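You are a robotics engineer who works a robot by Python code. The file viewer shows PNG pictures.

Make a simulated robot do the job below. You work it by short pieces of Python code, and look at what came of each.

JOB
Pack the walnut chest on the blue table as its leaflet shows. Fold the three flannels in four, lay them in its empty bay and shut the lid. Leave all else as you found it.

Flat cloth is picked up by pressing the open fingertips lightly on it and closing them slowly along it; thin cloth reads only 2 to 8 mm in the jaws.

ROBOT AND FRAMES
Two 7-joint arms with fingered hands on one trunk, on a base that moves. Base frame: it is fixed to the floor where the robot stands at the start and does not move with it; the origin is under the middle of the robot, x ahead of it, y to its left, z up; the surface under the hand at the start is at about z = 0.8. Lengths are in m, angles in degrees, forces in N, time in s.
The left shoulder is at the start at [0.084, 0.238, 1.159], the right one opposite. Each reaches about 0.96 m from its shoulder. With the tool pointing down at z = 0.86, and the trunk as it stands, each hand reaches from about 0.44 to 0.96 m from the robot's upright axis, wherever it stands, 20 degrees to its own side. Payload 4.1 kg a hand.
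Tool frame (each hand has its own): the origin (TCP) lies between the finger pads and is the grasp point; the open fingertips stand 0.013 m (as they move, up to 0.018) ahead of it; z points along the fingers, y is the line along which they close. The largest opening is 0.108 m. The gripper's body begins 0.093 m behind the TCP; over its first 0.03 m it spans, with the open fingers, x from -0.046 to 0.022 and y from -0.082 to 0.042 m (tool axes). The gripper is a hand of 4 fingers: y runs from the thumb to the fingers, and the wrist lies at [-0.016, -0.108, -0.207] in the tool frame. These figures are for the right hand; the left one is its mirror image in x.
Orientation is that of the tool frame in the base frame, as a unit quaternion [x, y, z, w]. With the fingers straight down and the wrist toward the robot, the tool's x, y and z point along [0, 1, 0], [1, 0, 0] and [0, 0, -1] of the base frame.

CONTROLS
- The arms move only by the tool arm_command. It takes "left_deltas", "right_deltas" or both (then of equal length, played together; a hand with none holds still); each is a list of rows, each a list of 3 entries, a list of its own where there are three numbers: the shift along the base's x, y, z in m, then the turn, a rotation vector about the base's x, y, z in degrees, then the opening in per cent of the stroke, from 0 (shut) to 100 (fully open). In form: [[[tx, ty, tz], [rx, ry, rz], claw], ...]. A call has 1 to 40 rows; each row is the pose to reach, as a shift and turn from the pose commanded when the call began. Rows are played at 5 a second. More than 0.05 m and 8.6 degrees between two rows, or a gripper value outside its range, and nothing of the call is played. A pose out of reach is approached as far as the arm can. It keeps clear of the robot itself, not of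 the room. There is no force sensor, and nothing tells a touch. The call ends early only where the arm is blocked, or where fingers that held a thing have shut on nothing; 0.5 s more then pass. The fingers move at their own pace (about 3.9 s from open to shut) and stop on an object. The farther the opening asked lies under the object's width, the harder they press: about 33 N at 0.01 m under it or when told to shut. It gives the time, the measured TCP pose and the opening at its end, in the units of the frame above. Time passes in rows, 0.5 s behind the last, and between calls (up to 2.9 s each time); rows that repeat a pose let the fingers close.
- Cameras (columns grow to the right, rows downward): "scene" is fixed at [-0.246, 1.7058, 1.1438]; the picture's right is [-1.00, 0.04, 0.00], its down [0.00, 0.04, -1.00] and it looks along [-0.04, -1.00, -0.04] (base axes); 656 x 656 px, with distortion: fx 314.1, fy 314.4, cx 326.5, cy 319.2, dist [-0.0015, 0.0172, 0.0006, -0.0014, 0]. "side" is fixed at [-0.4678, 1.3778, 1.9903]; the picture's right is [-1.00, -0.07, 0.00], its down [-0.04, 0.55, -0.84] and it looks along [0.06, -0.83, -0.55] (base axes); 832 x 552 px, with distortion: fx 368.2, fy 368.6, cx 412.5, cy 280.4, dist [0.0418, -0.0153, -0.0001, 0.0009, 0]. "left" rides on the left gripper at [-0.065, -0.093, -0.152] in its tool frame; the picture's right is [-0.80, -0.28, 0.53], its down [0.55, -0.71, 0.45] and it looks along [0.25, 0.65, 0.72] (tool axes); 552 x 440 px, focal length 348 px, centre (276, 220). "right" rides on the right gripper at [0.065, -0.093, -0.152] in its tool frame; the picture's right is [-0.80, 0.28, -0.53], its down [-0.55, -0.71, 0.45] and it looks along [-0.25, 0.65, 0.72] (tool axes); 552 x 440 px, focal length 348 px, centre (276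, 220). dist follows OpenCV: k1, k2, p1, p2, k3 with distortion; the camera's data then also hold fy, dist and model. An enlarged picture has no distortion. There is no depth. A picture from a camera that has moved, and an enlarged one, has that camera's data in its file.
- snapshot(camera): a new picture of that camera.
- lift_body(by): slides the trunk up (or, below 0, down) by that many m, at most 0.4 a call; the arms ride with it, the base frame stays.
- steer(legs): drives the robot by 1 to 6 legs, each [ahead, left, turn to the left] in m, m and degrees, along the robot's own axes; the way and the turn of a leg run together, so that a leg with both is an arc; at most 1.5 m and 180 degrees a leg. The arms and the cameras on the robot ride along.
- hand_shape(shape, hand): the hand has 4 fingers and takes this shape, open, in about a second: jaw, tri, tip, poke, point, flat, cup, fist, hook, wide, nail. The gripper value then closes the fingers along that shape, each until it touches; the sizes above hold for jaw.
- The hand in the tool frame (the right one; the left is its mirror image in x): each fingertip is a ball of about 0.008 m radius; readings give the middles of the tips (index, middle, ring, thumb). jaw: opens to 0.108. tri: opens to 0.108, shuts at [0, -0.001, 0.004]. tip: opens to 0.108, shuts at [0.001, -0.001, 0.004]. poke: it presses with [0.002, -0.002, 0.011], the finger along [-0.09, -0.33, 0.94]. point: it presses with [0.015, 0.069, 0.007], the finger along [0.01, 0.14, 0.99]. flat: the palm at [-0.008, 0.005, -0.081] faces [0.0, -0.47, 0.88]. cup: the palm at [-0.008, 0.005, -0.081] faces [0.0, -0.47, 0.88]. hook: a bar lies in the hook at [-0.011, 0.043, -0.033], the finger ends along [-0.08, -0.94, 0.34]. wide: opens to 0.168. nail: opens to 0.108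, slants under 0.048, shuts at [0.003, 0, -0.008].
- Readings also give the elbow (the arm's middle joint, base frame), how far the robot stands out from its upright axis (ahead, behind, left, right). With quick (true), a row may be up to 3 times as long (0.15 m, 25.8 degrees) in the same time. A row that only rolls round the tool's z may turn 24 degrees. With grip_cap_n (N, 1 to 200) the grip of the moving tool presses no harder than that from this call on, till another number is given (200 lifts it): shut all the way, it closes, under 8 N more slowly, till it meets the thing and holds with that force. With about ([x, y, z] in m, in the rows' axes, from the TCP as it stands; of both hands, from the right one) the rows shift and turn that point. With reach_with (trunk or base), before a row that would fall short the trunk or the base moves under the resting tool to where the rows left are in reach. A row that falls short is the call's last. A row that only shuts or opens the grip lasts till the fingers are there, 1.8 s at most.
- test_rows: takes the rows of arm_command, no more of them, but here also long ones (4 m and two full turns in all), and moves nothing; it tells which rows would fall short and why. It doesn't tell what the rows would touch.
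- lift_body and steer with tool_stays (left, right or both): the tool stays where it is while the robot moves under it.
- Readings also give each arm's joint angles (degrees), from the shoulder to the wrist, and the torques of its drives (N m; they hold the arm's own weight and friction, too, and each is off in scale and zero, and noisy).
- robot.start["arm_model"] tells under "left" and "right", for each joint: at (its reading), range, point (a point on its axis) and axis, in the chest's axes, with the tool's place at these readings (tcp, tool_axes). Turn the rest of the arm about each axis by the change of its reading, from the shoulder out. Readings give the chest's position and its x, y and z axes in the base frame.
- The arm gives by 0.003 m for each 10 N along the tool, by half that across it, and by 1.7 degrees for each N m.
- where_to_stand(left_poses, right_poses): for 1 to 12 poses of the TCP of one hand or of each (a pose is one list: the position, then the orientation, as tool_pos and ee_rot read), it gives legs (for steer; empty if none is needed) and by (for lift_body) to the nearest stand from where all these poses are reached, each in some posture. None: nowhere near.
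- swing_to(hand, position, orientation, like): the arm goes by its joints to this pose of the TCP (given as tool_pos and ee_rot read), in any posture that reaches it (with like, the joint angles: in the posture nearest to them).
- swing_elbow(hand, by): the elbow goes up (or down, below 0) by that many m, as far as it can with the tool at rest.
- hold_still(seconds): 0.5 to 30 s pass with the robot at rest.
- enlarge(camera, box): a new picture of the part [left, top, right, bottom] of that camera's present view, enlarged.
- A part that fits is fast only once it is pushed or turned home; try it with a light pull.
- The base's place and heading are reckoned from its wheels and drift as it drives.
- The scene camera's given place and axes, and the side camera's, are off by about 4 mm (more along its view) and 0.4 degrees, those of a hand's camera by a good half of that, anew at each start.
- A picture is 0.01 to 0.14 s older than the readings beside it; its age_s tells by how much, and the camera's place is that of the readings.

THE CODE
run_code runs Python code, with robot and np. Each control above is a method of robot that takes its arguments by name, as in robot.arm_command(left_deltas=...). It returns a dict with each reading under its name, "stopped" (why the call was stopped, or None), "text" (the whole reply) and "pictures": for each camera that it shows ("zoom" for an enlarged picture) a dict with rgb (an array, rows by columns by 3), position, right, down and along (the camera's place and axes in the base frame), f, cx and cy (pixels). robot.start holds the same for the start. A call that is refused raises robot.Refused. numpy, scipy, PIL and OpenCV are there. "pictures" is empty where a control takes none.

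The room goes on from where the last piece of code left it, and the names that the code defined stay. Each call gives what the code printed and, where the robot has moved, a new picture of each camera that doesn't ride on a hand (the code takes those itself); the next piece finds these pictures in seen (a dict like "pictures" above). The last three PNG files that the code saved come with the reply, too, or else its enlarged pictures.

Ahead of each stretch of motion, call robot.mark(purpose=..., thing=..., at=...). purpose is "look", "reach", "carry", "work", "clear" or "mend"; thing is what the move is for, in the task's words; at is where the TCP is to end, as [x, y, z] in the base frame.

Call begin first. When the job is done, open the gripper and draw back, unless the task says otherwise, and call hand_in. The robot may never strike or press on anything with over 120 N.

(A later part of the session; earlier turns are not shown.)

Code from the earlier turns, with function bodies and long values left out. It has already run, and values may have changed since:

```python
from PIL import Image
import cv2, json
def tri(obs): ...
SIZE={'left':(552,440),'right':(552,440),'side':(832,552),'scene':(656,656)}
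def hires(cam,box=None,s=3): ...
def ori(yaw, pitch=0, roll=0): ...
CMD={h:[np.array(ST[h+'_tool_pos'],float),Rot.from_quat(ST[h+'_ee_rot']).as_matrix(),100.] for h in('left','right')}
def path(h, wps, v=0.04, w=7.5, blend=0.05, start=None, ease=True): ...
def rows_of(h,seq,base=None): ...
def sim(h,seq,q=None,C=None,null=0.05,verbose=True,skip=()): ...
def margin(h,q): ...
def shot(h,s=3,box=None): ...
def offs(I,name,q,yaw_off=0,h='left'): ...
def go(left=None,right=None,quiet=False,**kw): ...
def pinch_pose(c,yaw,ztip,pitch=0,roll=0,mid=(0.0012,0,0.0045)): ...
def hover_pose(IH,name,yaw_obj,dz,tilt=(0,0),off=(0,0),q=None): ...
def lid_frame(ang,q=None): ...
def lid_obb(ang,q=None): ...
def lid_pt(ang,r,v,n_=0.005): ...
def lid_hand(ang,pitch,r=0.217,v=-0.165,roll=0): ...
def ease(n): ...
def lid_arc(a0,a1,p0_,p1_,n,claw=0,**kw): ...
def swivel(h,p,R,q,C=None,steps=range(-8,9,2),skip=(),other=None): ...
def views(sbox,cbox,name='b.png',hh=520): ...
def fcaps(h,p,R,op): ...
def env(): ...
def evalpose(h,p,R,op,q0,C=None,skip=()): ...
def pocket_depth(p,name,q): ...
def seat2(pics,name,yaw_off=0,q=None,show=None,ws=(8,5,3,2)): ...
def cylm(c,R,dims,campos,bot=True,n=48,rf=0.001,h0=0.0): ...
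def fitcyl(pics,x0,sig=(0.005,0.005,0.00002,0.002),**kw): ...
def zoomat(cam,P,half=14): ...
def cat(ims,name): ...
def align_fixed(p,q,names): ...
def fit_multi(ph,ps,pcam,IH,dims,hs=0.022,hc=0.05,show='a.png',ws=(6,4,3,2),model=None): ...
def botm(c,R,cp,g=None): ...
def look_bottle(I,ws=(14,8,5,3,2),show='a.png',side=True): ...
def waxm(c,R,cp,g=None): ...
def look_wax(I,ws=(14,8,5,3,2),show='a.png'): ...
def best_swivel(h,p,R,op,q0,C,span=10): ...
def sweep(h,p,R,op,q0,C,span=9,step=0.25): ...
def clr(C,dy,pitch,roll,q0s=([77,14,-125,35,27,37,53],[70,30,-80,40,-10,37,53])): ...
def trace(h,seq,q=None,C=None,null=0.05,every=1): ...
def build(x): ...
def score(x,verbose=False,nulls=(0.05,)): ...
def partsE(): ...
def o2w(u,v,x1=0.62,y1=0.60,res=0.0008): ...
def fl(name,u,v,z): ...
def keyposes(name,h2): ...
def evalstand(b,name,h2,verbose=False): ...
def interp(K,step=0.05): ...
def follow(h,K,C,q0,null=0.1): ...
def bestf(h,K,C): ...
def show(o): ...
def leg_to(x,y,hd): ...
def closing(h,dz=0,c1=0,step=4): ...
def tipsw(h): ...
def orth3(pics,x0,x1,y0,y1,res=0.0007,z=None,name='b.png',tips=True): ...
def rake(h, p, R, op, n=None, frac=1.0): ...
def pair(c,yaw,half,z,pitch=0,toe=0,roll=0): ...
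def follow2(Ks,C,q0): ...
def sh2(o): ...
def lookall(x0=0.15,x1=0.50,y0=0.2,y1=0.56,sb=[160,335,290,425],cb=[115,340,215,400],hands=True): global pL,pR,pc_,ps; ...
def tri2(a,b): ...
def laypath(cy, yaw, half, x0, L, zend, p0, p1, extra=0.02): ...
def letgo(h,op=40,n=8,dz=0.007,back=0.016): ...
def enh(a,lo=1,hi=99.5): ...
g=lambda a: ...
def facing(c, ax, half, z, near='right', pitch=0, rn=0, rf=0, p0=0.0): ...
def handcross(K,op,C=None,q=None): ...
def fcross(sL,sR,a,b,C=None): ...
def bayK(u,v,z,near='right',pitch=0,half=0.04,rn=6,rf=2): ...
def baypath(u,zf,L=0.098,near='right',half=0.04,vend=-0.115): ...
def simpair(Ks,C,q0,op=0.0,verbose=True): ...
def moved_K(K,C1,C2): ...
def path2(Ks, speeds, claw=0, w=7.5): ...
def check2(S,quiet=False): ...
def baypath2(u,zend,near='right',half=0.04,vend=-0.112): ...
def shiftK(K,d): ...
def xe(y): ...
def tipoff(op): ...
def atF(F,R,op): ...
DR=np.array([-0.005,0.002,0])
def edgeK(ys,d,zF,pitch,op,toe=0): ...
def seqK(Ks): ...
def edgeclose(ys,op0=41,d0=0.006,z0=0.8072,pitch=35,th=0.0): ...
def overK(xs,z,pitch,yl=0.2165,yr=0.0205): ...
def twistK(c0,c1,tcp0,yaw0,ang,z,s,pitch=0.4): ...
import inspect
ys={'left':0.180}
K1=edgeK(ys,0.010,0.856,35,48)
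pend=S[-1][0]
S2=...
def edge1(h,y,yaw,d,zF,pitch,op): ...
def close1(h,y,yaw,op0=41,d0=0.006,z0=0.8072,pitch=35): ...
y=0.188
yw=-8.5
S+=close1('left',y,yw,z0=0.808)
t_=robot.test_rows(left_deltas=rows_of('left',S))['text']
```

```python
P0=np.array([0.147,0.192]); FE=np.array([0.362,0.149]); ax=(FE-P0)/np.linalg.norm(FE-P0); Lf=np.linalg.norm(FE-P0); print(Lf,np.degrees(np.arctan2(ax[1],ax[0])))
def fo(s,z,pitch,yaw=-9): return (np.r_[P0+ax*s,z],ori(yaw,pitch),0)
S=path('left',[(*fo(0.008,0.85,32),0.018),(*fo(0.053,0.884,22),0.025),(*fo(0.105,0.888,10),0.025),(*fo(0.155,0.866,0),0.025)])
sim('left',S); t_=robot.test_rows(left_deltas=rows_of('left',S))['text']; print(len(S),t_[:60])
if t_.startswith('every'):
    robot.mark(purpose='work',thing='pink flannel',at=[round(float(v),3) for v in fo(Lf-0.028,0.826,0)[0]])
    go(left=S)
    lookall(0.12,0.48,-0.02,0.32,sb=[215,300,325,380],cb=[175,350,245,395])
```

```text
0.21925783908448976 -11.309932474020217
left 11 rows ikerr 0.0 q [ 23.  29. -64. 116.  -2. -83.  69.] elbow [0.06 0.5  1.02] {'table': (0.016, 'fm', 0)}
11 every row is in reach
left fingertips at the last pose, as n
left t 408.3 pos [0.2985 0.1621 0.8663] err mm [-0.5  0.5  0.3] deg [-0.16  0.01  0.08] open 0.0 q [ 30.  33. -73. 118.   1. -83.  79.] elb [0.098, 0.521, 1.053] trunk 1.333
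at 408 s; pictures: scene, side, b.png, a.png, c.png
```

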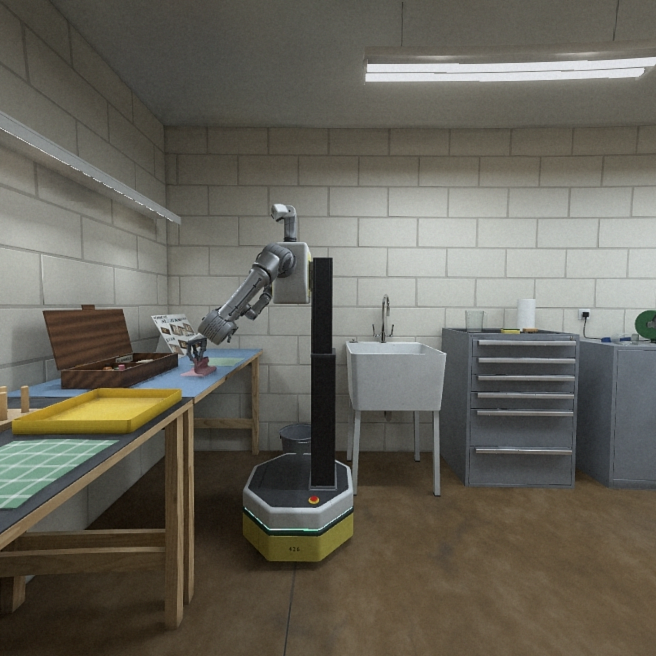

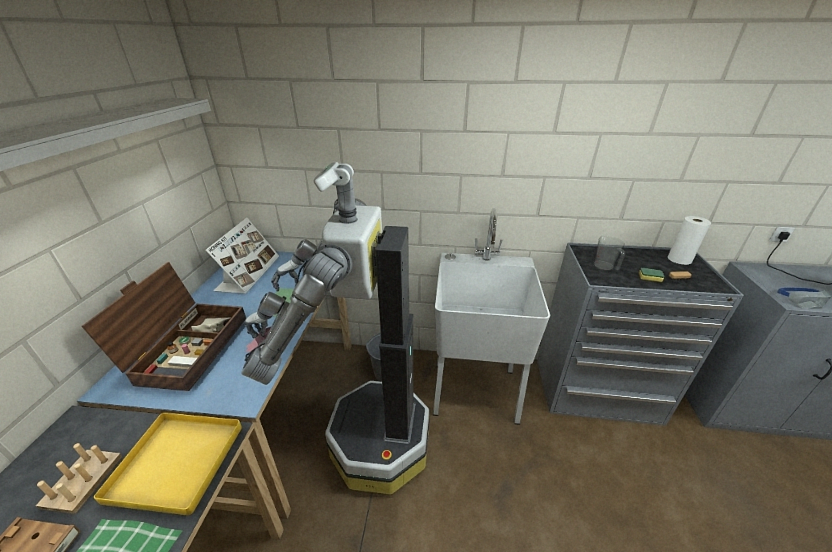

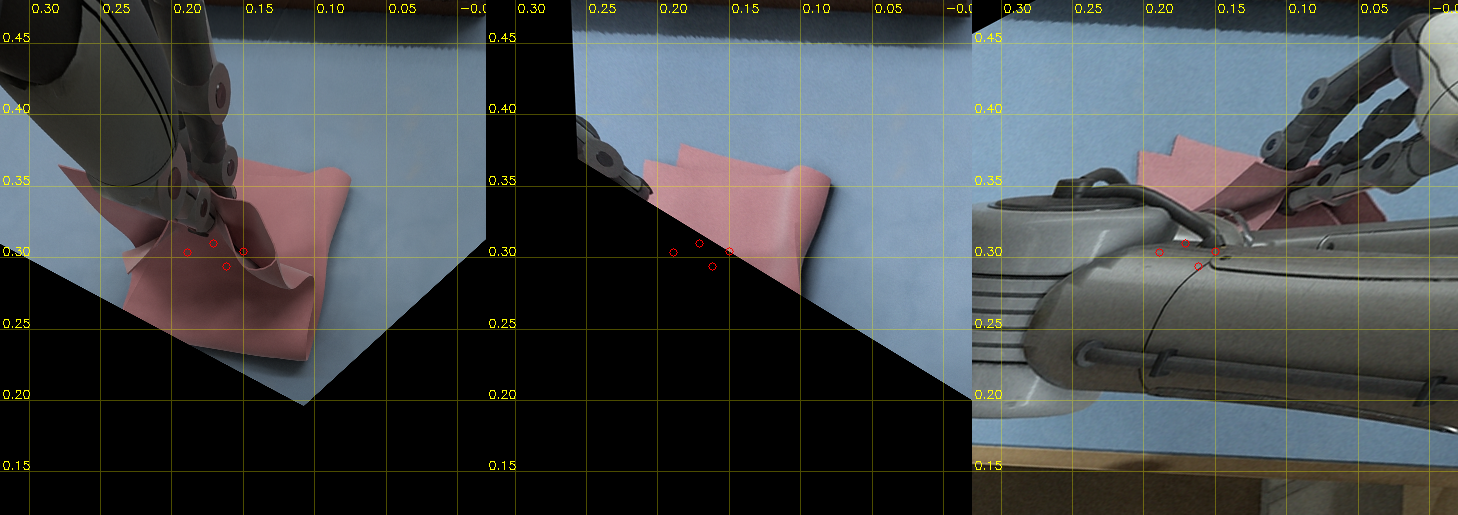

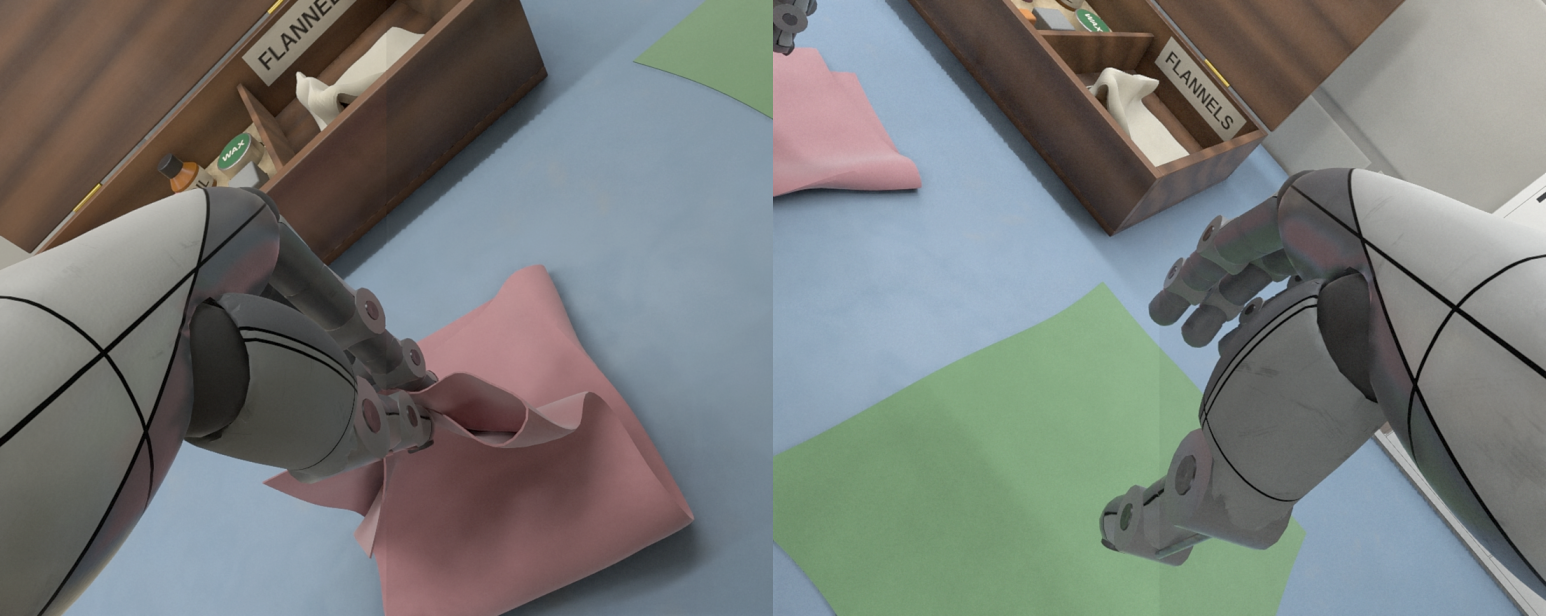

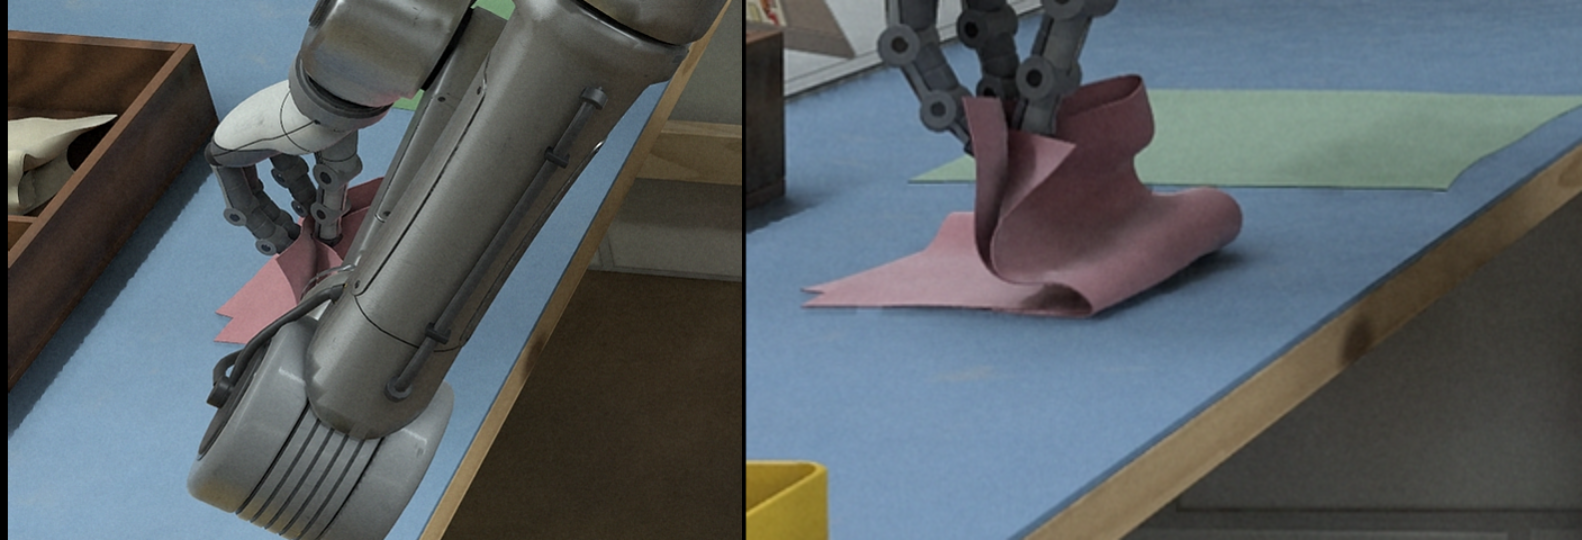

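```python
S=path('left',[(*fo(Lf-0.042,0.842,-14),0.014),(*fo(Lf-0.033,0.828,-30),0.012)],w=6.5)
for p,R,c in S: print(p.round(3),round(c),'F',(p+R@tipoff(c)[0]).round(3),'T',(p+R@tipoff(c)[1]).round(3))
qs=sim('left',S); print([round(margin('left',q)) for q in qs]); t_=robot.test_rows(left_deltas=rows_of('left',S))['text']; print(len(S),t_[:200])
```

```text
[0.301 0.161 0.863] 0 F [0.309 0.16  0.859] T [0.293 0.162 0.861]
[0.308 0.16  0.856] 0 F [0.315 0.159 0.851] T [0.3   0.161 0.854]
[0.316 0.158 0.847] 0 F [0.323 0.157 0.841] T [0.308 0.159 0.846]
[0.322 0.157 0.839] 0 F [0.329 0.156 0.833] T [0.314 0.158 0.839]
[0.326 0.156 0.833] 0 F [0.332 0.155 0.826] T [0.318 0.157 0.834]
[0.329 0.156 0.83 ] 0 F [0.334 0.155 0.822] T [0.32  0.157 0.831]
[0.33  0.155 0.828] 0 F [0.334 0.155 0.82 ] T [0.321 0.157 0.829]
left 7 rows ikerr 0.0 q [ 44.  29. -70.  98.  45. -83.  68.] elbow [0.18 0.47 1.1 ] {'table': (0.012, 'fi', 6)}
[27, 30, 32, 32, 32, 32, 32]
7 every row is in reach
left fingertips at the last pose, as now bent (base frame): [[0.33, 0.144, 0.82], [0.337, 0.165, 0.821], [0.334, 0.182, 0.827], [0.323, 0.155, 0.827]]
at 408 s; pictures: scene, side
```

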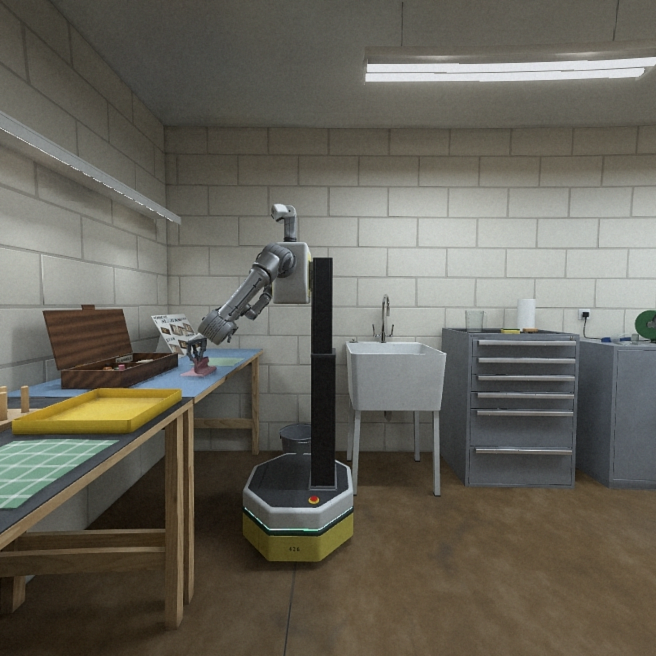

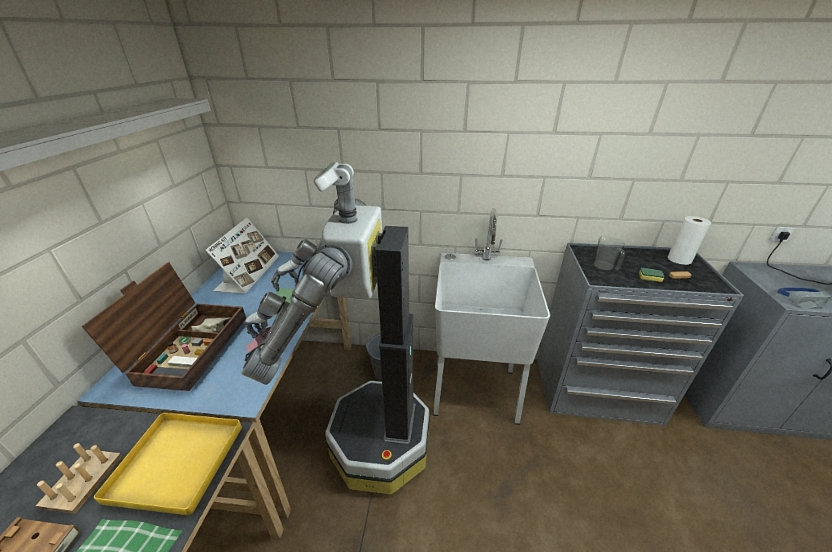

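```python
go(left=S)
lookall(0.16,0.46,0.02,0.28,sb=[215,300,325,380],cb=[175,350,235,390])
```

```text
left t 410.2 pos [0.3298 0.156  0.829 ] err mm [0.2 0.5 1. ] deg [-0.24 -0.06 -0.01] open 0.0 q [ 41.  27. -65.  98.  42. -86.  66.] elb [0.163, 0.466, 1.083] trunk 1.334
at 410 s; pictures: scene, side, b.png, a.png, c.png
```

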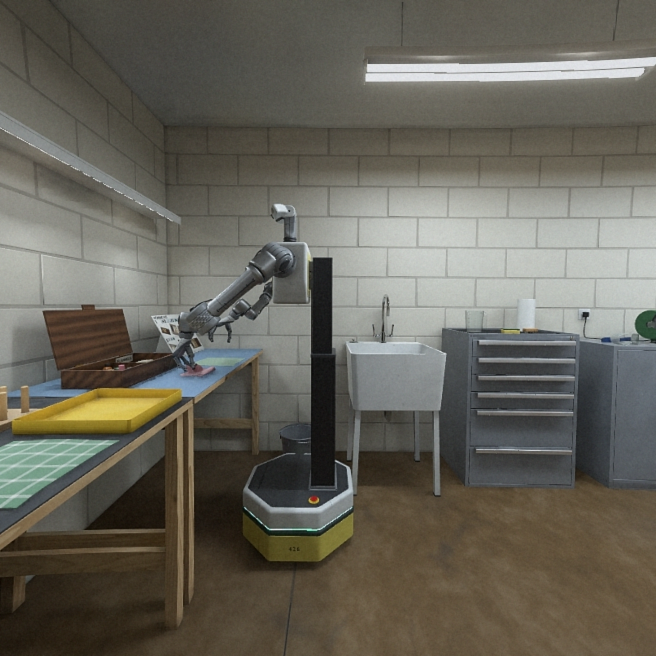

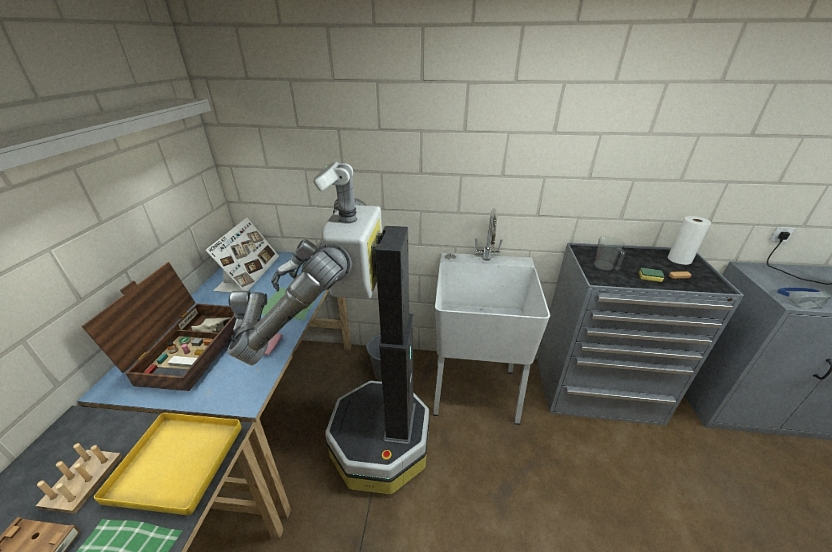

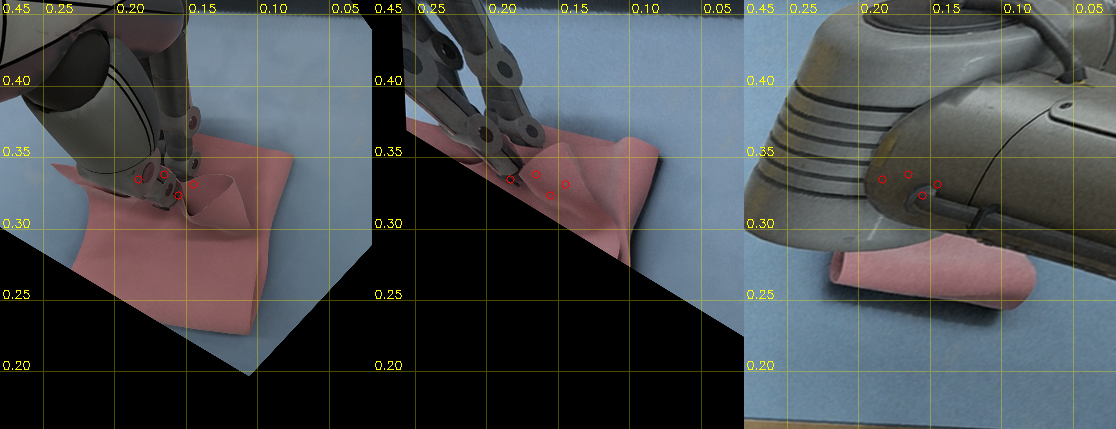

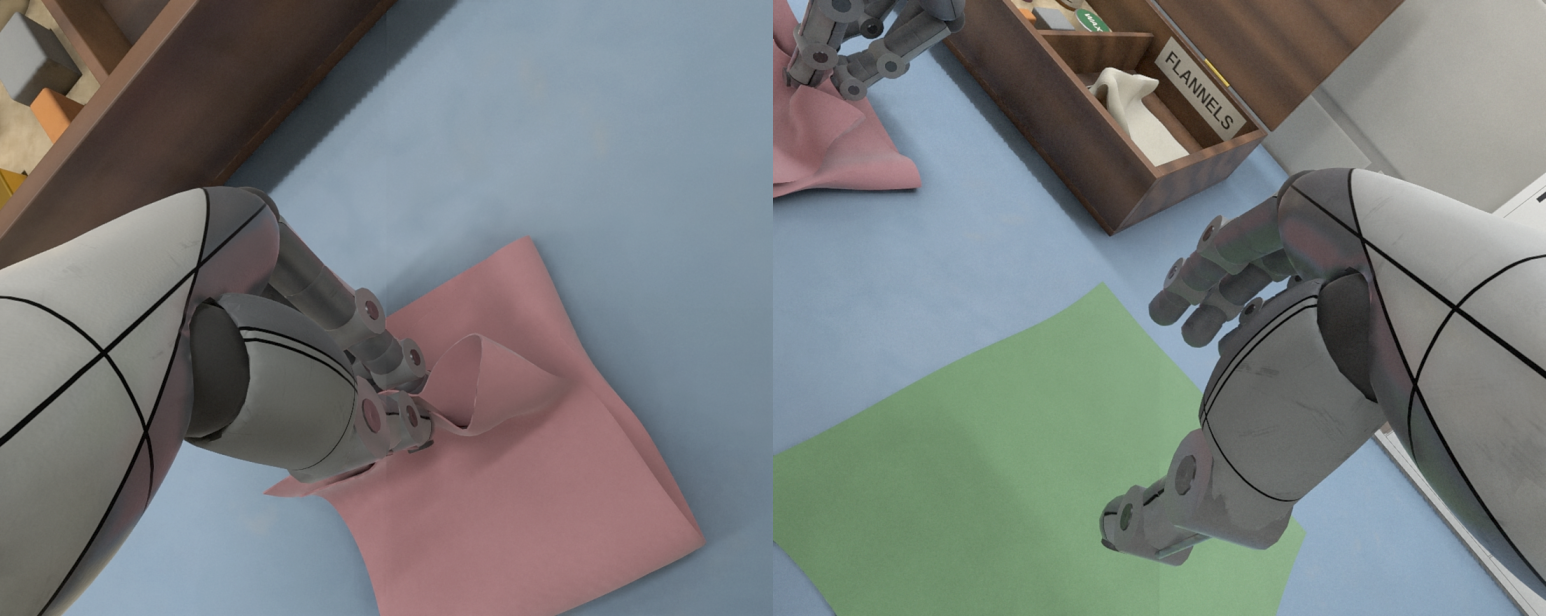

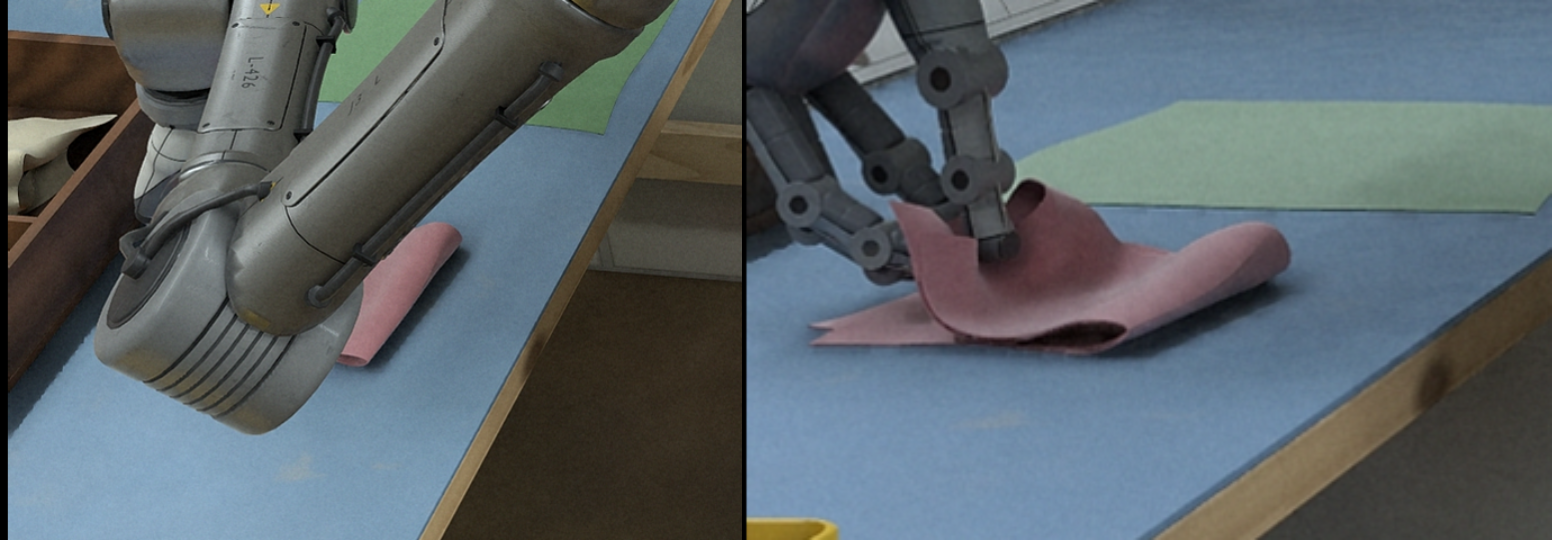

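```python
def atT(T,R,op): return np.array(T,float)-R@tipoff(op)[1]
p,R,_=CMD['left']; T0=p+R@tipoff(0)[1]; print(T0)
S=[]
n=9
for k in range(1,n+1):
    s=k/n; op=45*s; R=ori(-9,-30+19*s); T=T0+np.r_[ax*0.024*max(0,(s-0.2)/0.8),-0.003*s]
    S.append((atT(T,R,op),R,min(45.,op+3)))
S2=path('left',[(S[-1][0]+[0.002,0,0.05],ori(-9,-6),55,0.02)],start=list(S[-1]))
for p,R,c in S+S2: print(p.round(3),round(c),'F',(p+R@tipoff(c)[0]).round(3),'T',(p+R@tipoff(c)[1]).round(3))
sim('left',S+S2)
robot.mark(purpose='clear',thing='pink flannel',at=[round(float(v),3) for v in S2[-1][0]])
go(left=S+S2)
lookall(0.16,0.46,0.02,0.28,sb=[215,300,325,380],cb=[175,350,235,390])
```

```text
[0.3213164  0.15679029 0.82940192]
[0.332 0.155 0.827] 8 F [0.341 0.154 0.817] T [0.32  0.157 0.83 ]
[0.335 0.155 0.826] 13 F [0.347 0.153 0.815] T [0.321 0.157 0.829]
[0.341 0.154 0.825] 18 F [0.355 0.151 0.814] T [0.324 0.156 0.829]
[0.347 0.152 0.824] 23 F [0.364 0.15  0.813] T [0.327 0.156 0.829]
[0.353 0.151 0.823] 28 F [0.373 0.148 0.812] T [0.33  0.155 0.828]
[0.359 0.15  0.823] 33 F [0.382 0.147 0.811] T [0.334 0.154 0.828]
[0.365 0.149 0.823] 38 F [0.391 0.145 0.811] T [0.337 0.154 0.827]
[0.371 0.148 0.823] 43 F [0.4   0.144 0.812] T [0.34  0.153 0.827]
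[0.377 0.147 0.823] 45 F [0.407 0.142 0.813] T [0.345 0.152 0.826]
[0.377 0.147 0.828] 46 F [0.408 0.142 0.818] T [0.345 0.152 0.831]
[0.377 0.147 0.84 ] 48 F [0.41  0.142 0.83 ] T [0.344 0.152 0.842]
[0.378 0.147 0.857] 52 F [0.413 0.142 0.848] T [0.343 0.153 0.859]
[0.379 0.147 0.869] 54 F [0.415 0.141 0.86 ] T [0.342 0.153 0.87 ]
[0.379 0.147 0.873] 55 F [0.415 0.141 0.865] T [0.341 0.153 0.874]
left 14 rows ikerr 0.0 q [ 43.  32. -72. 106.  19. -78.  77.] elbow [0.17 0.49 1.1 ] {'front': (0.03, 'fm', 10), 'div': (0.032, 'fm', 9), 'table': (0.003, 'fi', 5)}
left t 413.5 pos [0.3788 0.1478 0.873 ] err mm [ 0.1  0.8 -0.2] deg [ 0.23 -0.24 -0.11] open 0.0512 q [ 39.  30. -67. 106.  17. -80.  72.] elb [0.15, 0.487, 1.08] trunk 1.334
at 414 s; pictures: scene, side, b.png, a.png, c.png
```

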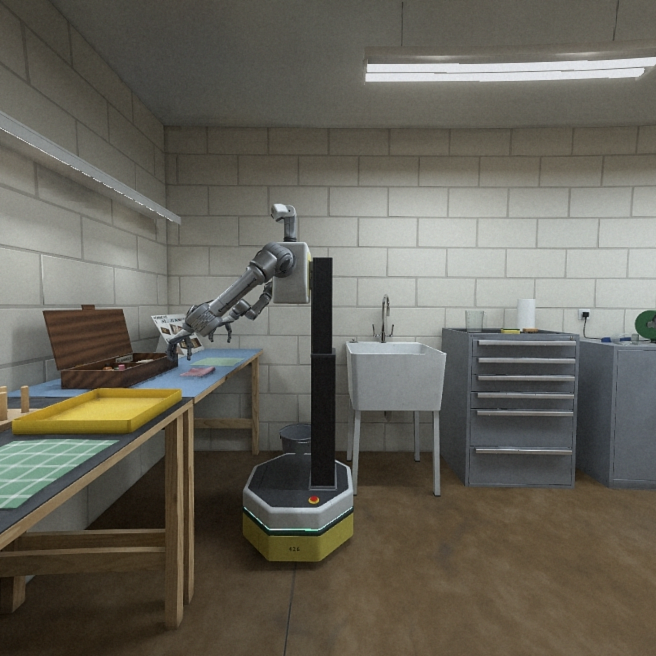

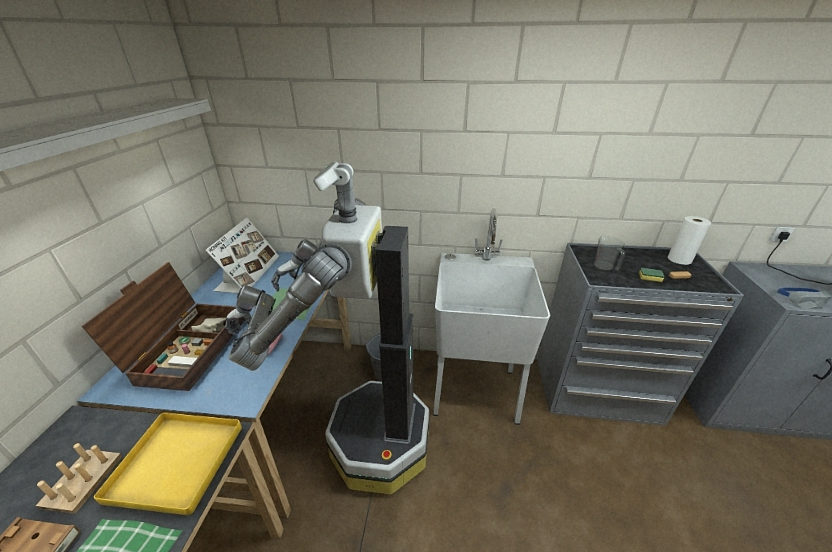

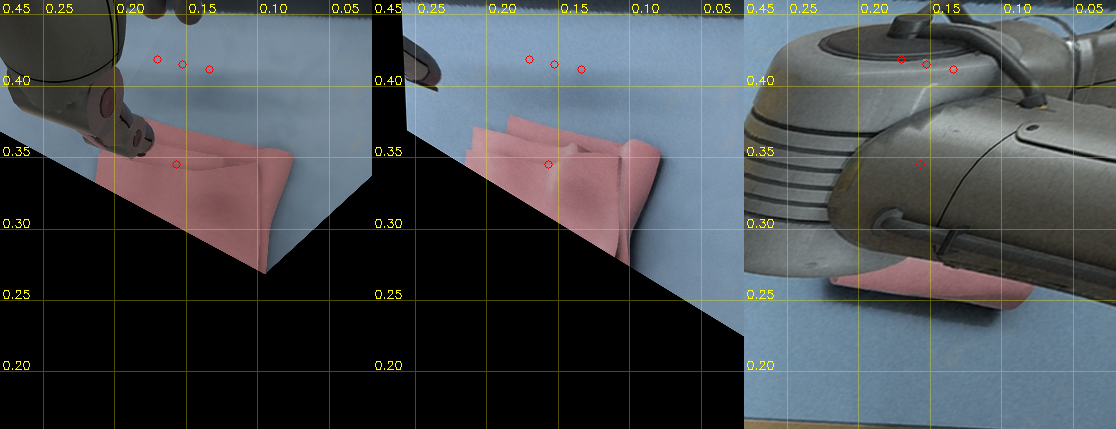

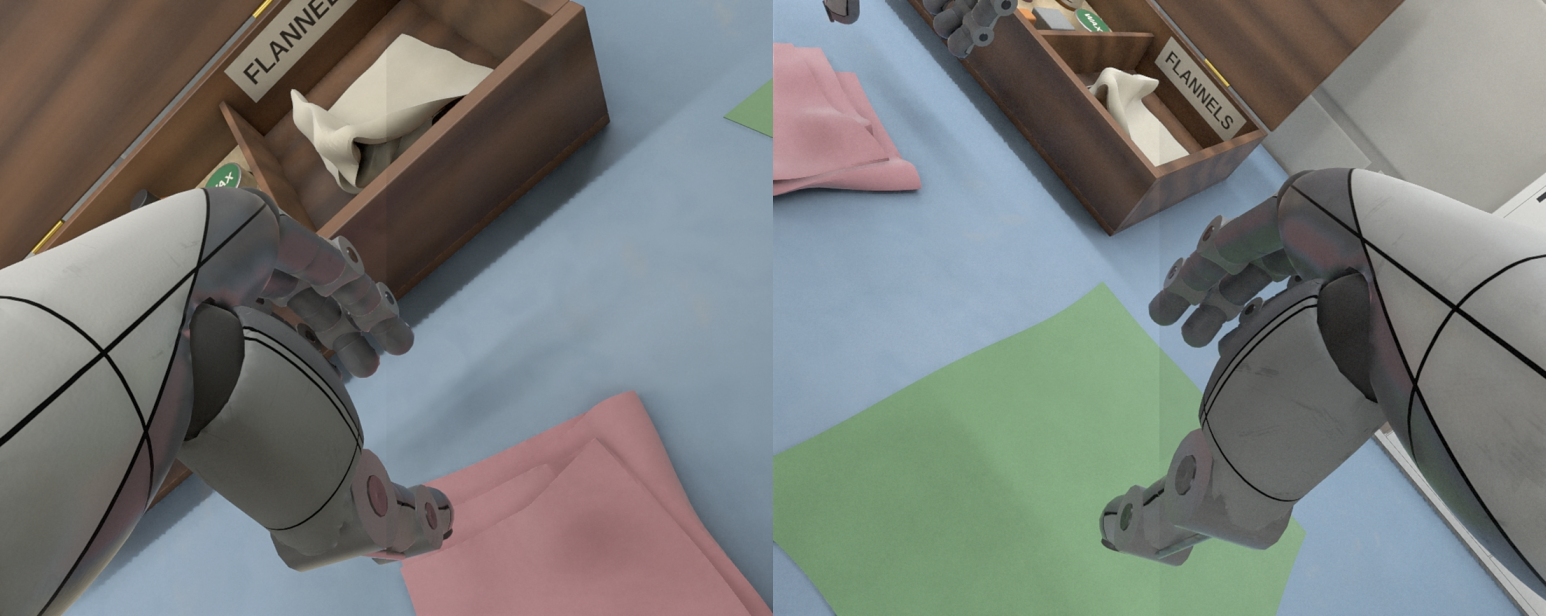

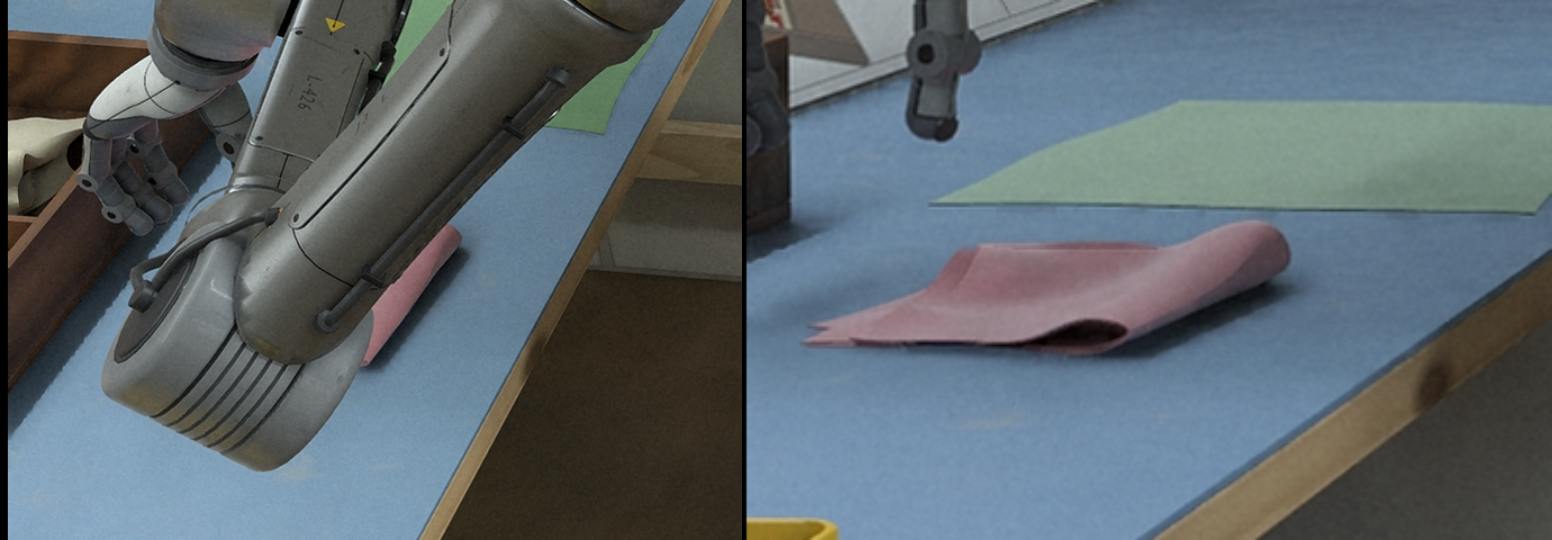

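```python
zL=hires('left',[190,10,370,150],6) if 'left' in SIZE else None
zS=hires('side',[180,305,240,345],6); zR=hires('right',[200,30,320,130],6)
Image.fromarray(enh(zL['rgb']) if False else zL['rgb']).save('a.png')
f=lambda a:cv2.resize(a,(int(a.shape[1]*640/a.shape[0]),640),interpolation=cv2.INTER_CUBIC)
Image.fromarray(np.concatenate([f(zS['rgb']),f(zR['rgb'])],1)).save('b.png')
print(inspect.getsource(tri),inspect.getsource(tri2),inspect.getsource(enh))
```

```text
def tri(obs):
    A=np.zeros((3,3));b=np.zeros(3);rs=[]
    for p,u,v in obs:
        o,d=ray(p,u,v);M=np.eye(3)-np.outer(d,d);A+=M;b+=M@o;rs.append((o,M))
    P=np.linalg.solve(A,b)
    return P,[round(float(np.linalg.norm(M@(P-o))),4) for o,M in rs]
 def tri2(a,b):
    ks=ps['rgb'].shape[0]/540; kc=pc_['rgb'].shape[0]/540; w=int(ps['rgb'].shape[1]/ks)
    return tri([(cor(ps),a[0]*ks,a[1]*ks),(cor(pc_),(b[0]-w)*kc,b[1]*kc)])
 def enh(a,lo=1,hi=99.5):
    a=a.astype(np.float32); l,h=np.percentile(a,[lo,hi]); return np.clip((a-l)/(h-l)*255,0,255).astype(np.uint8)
at 414 s; pictures: a.png, b.png
```

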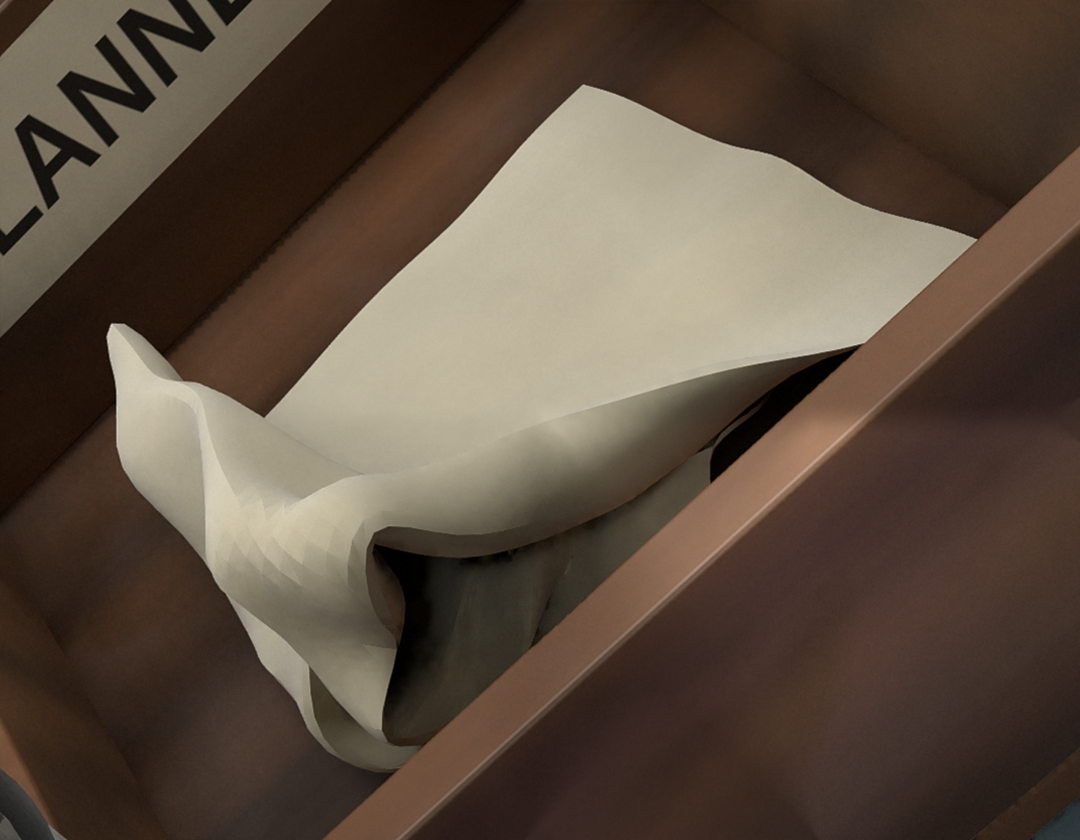

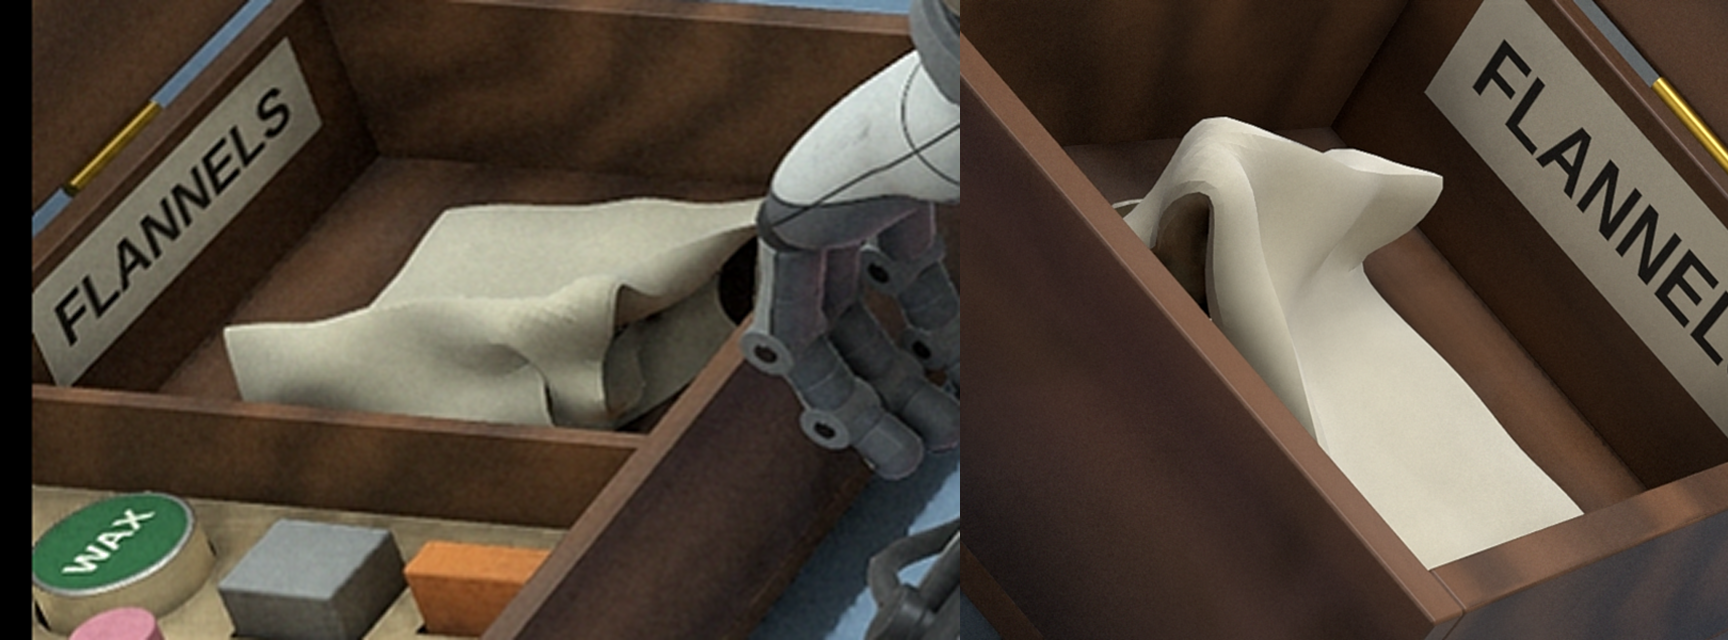

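```python
S=path('left',[(np.array([0.41,0.125,0.93]),ori(-8,0),55,0.035),(np.array([0.53,0.04,0.935]),ori(-6,6),52,0.04),(np.array([0.553,0.022,0.905]),ori(-5,6),52,0.02)])
SS={'left':S,'right':[tuple(CMD['right'])]*len(S)}
print(check2(SS)); print(len(S))
print(env().keys())
```

```text
left 10 rows ikerr 0.0 q [ 57.   9. -69.  62.  15. -62.  75.] elbow [0.22 0.32 1.13] {'front': (0.03, 'th', 9)}
right 10 rows ikerr 0.0 q [ 39.  71. -85. 131.   1. -49.  81.] elbow [ 0.01 -0.46  1.24] {}
cross 0.105 ('wrist', 'fi2', 9) margins 32 13 every row is in reach
True
10
dict_keys(['back', 'front', 'leftw', 'rightw', 'div', 'lid', 'tab', 'wall', 'table', 'shelf', 'leaf', 'prop', 'tray', 'sidewall', 'sink'])
at 414 s; pictures: scene, side
```

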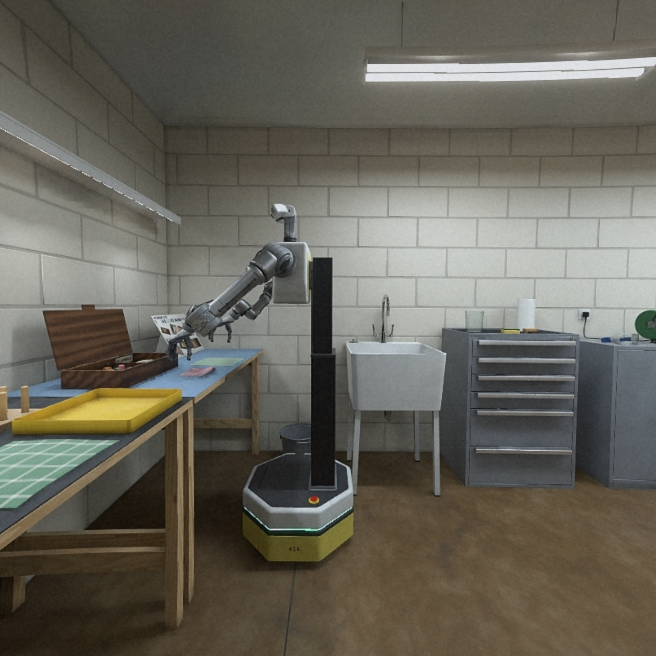

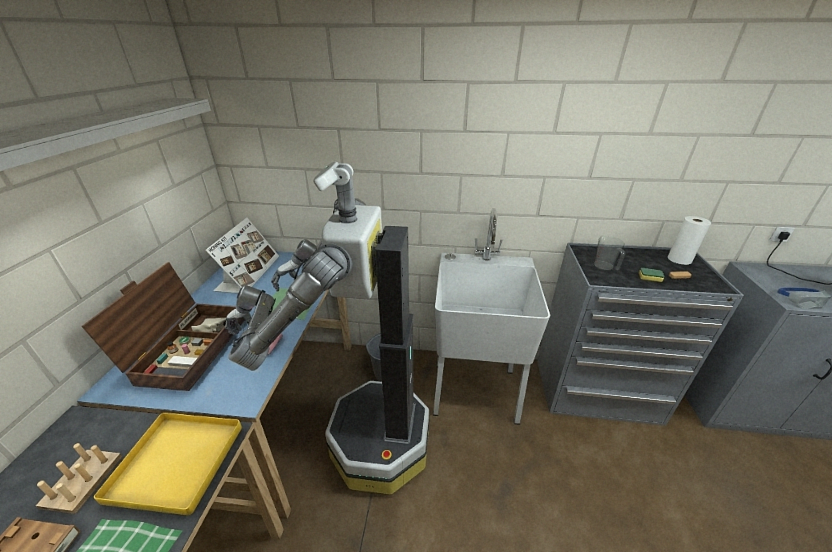

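```python
robot.mark(purpose='mend',thing='cream flannel',at=[0.555,0.018,0.825])
S=path('left',[(np.array([0.41,0.125,0.93]),ori(-8,0),55,0.035),(np.array([0.49,0.068,0.937]),ori(-6,4),52,0.04)])
go(left=S); A1=shot('left',3)
S=path('left',[(np.array([0.535,0.035,0.93]),ori(-5,6),52,0.03),(np.array([0.553,0.022,0.905]),ori(-5,6),52,0.02)])
go(left=S); A2=shot('left',3); zS=hires('side',[180,305,240,345],6)
Image.fromarray(A1['rgb']).save('a.png'); Image.fromarray(A2['rgb']).save('b.png'); Image.fromarray(cv2.resize(zS['rgb'],None,fx=2.5,fy=2.5,interpolation=cv2.INTER_CUBIC)).save('c.png')
```

```text
left t 415.5 pos [0.4901 0.0678 0.9373] err mm [ 0.1 -0.2  0.3] deg [ 0.06  0.1  -0.08] open 0.0571 q [ 51.  19. -66.  88.  15. -76.  74.] elb [0.208, 0.398, 1.117] trunk 1.334
left t 417.8 pos [0.5523 0.0221 0.9055] err mm [-0.7  0.1  0.5] deg [0.1  0.15 0.05] open 0.0571 q [ 56.   9. -67.  64.  14. -64.  74.] elb [0.216, 0.32, 1.128] trunk 1.334
at 418 s; pictures: scene, side, a.png, b.png, c.png
```

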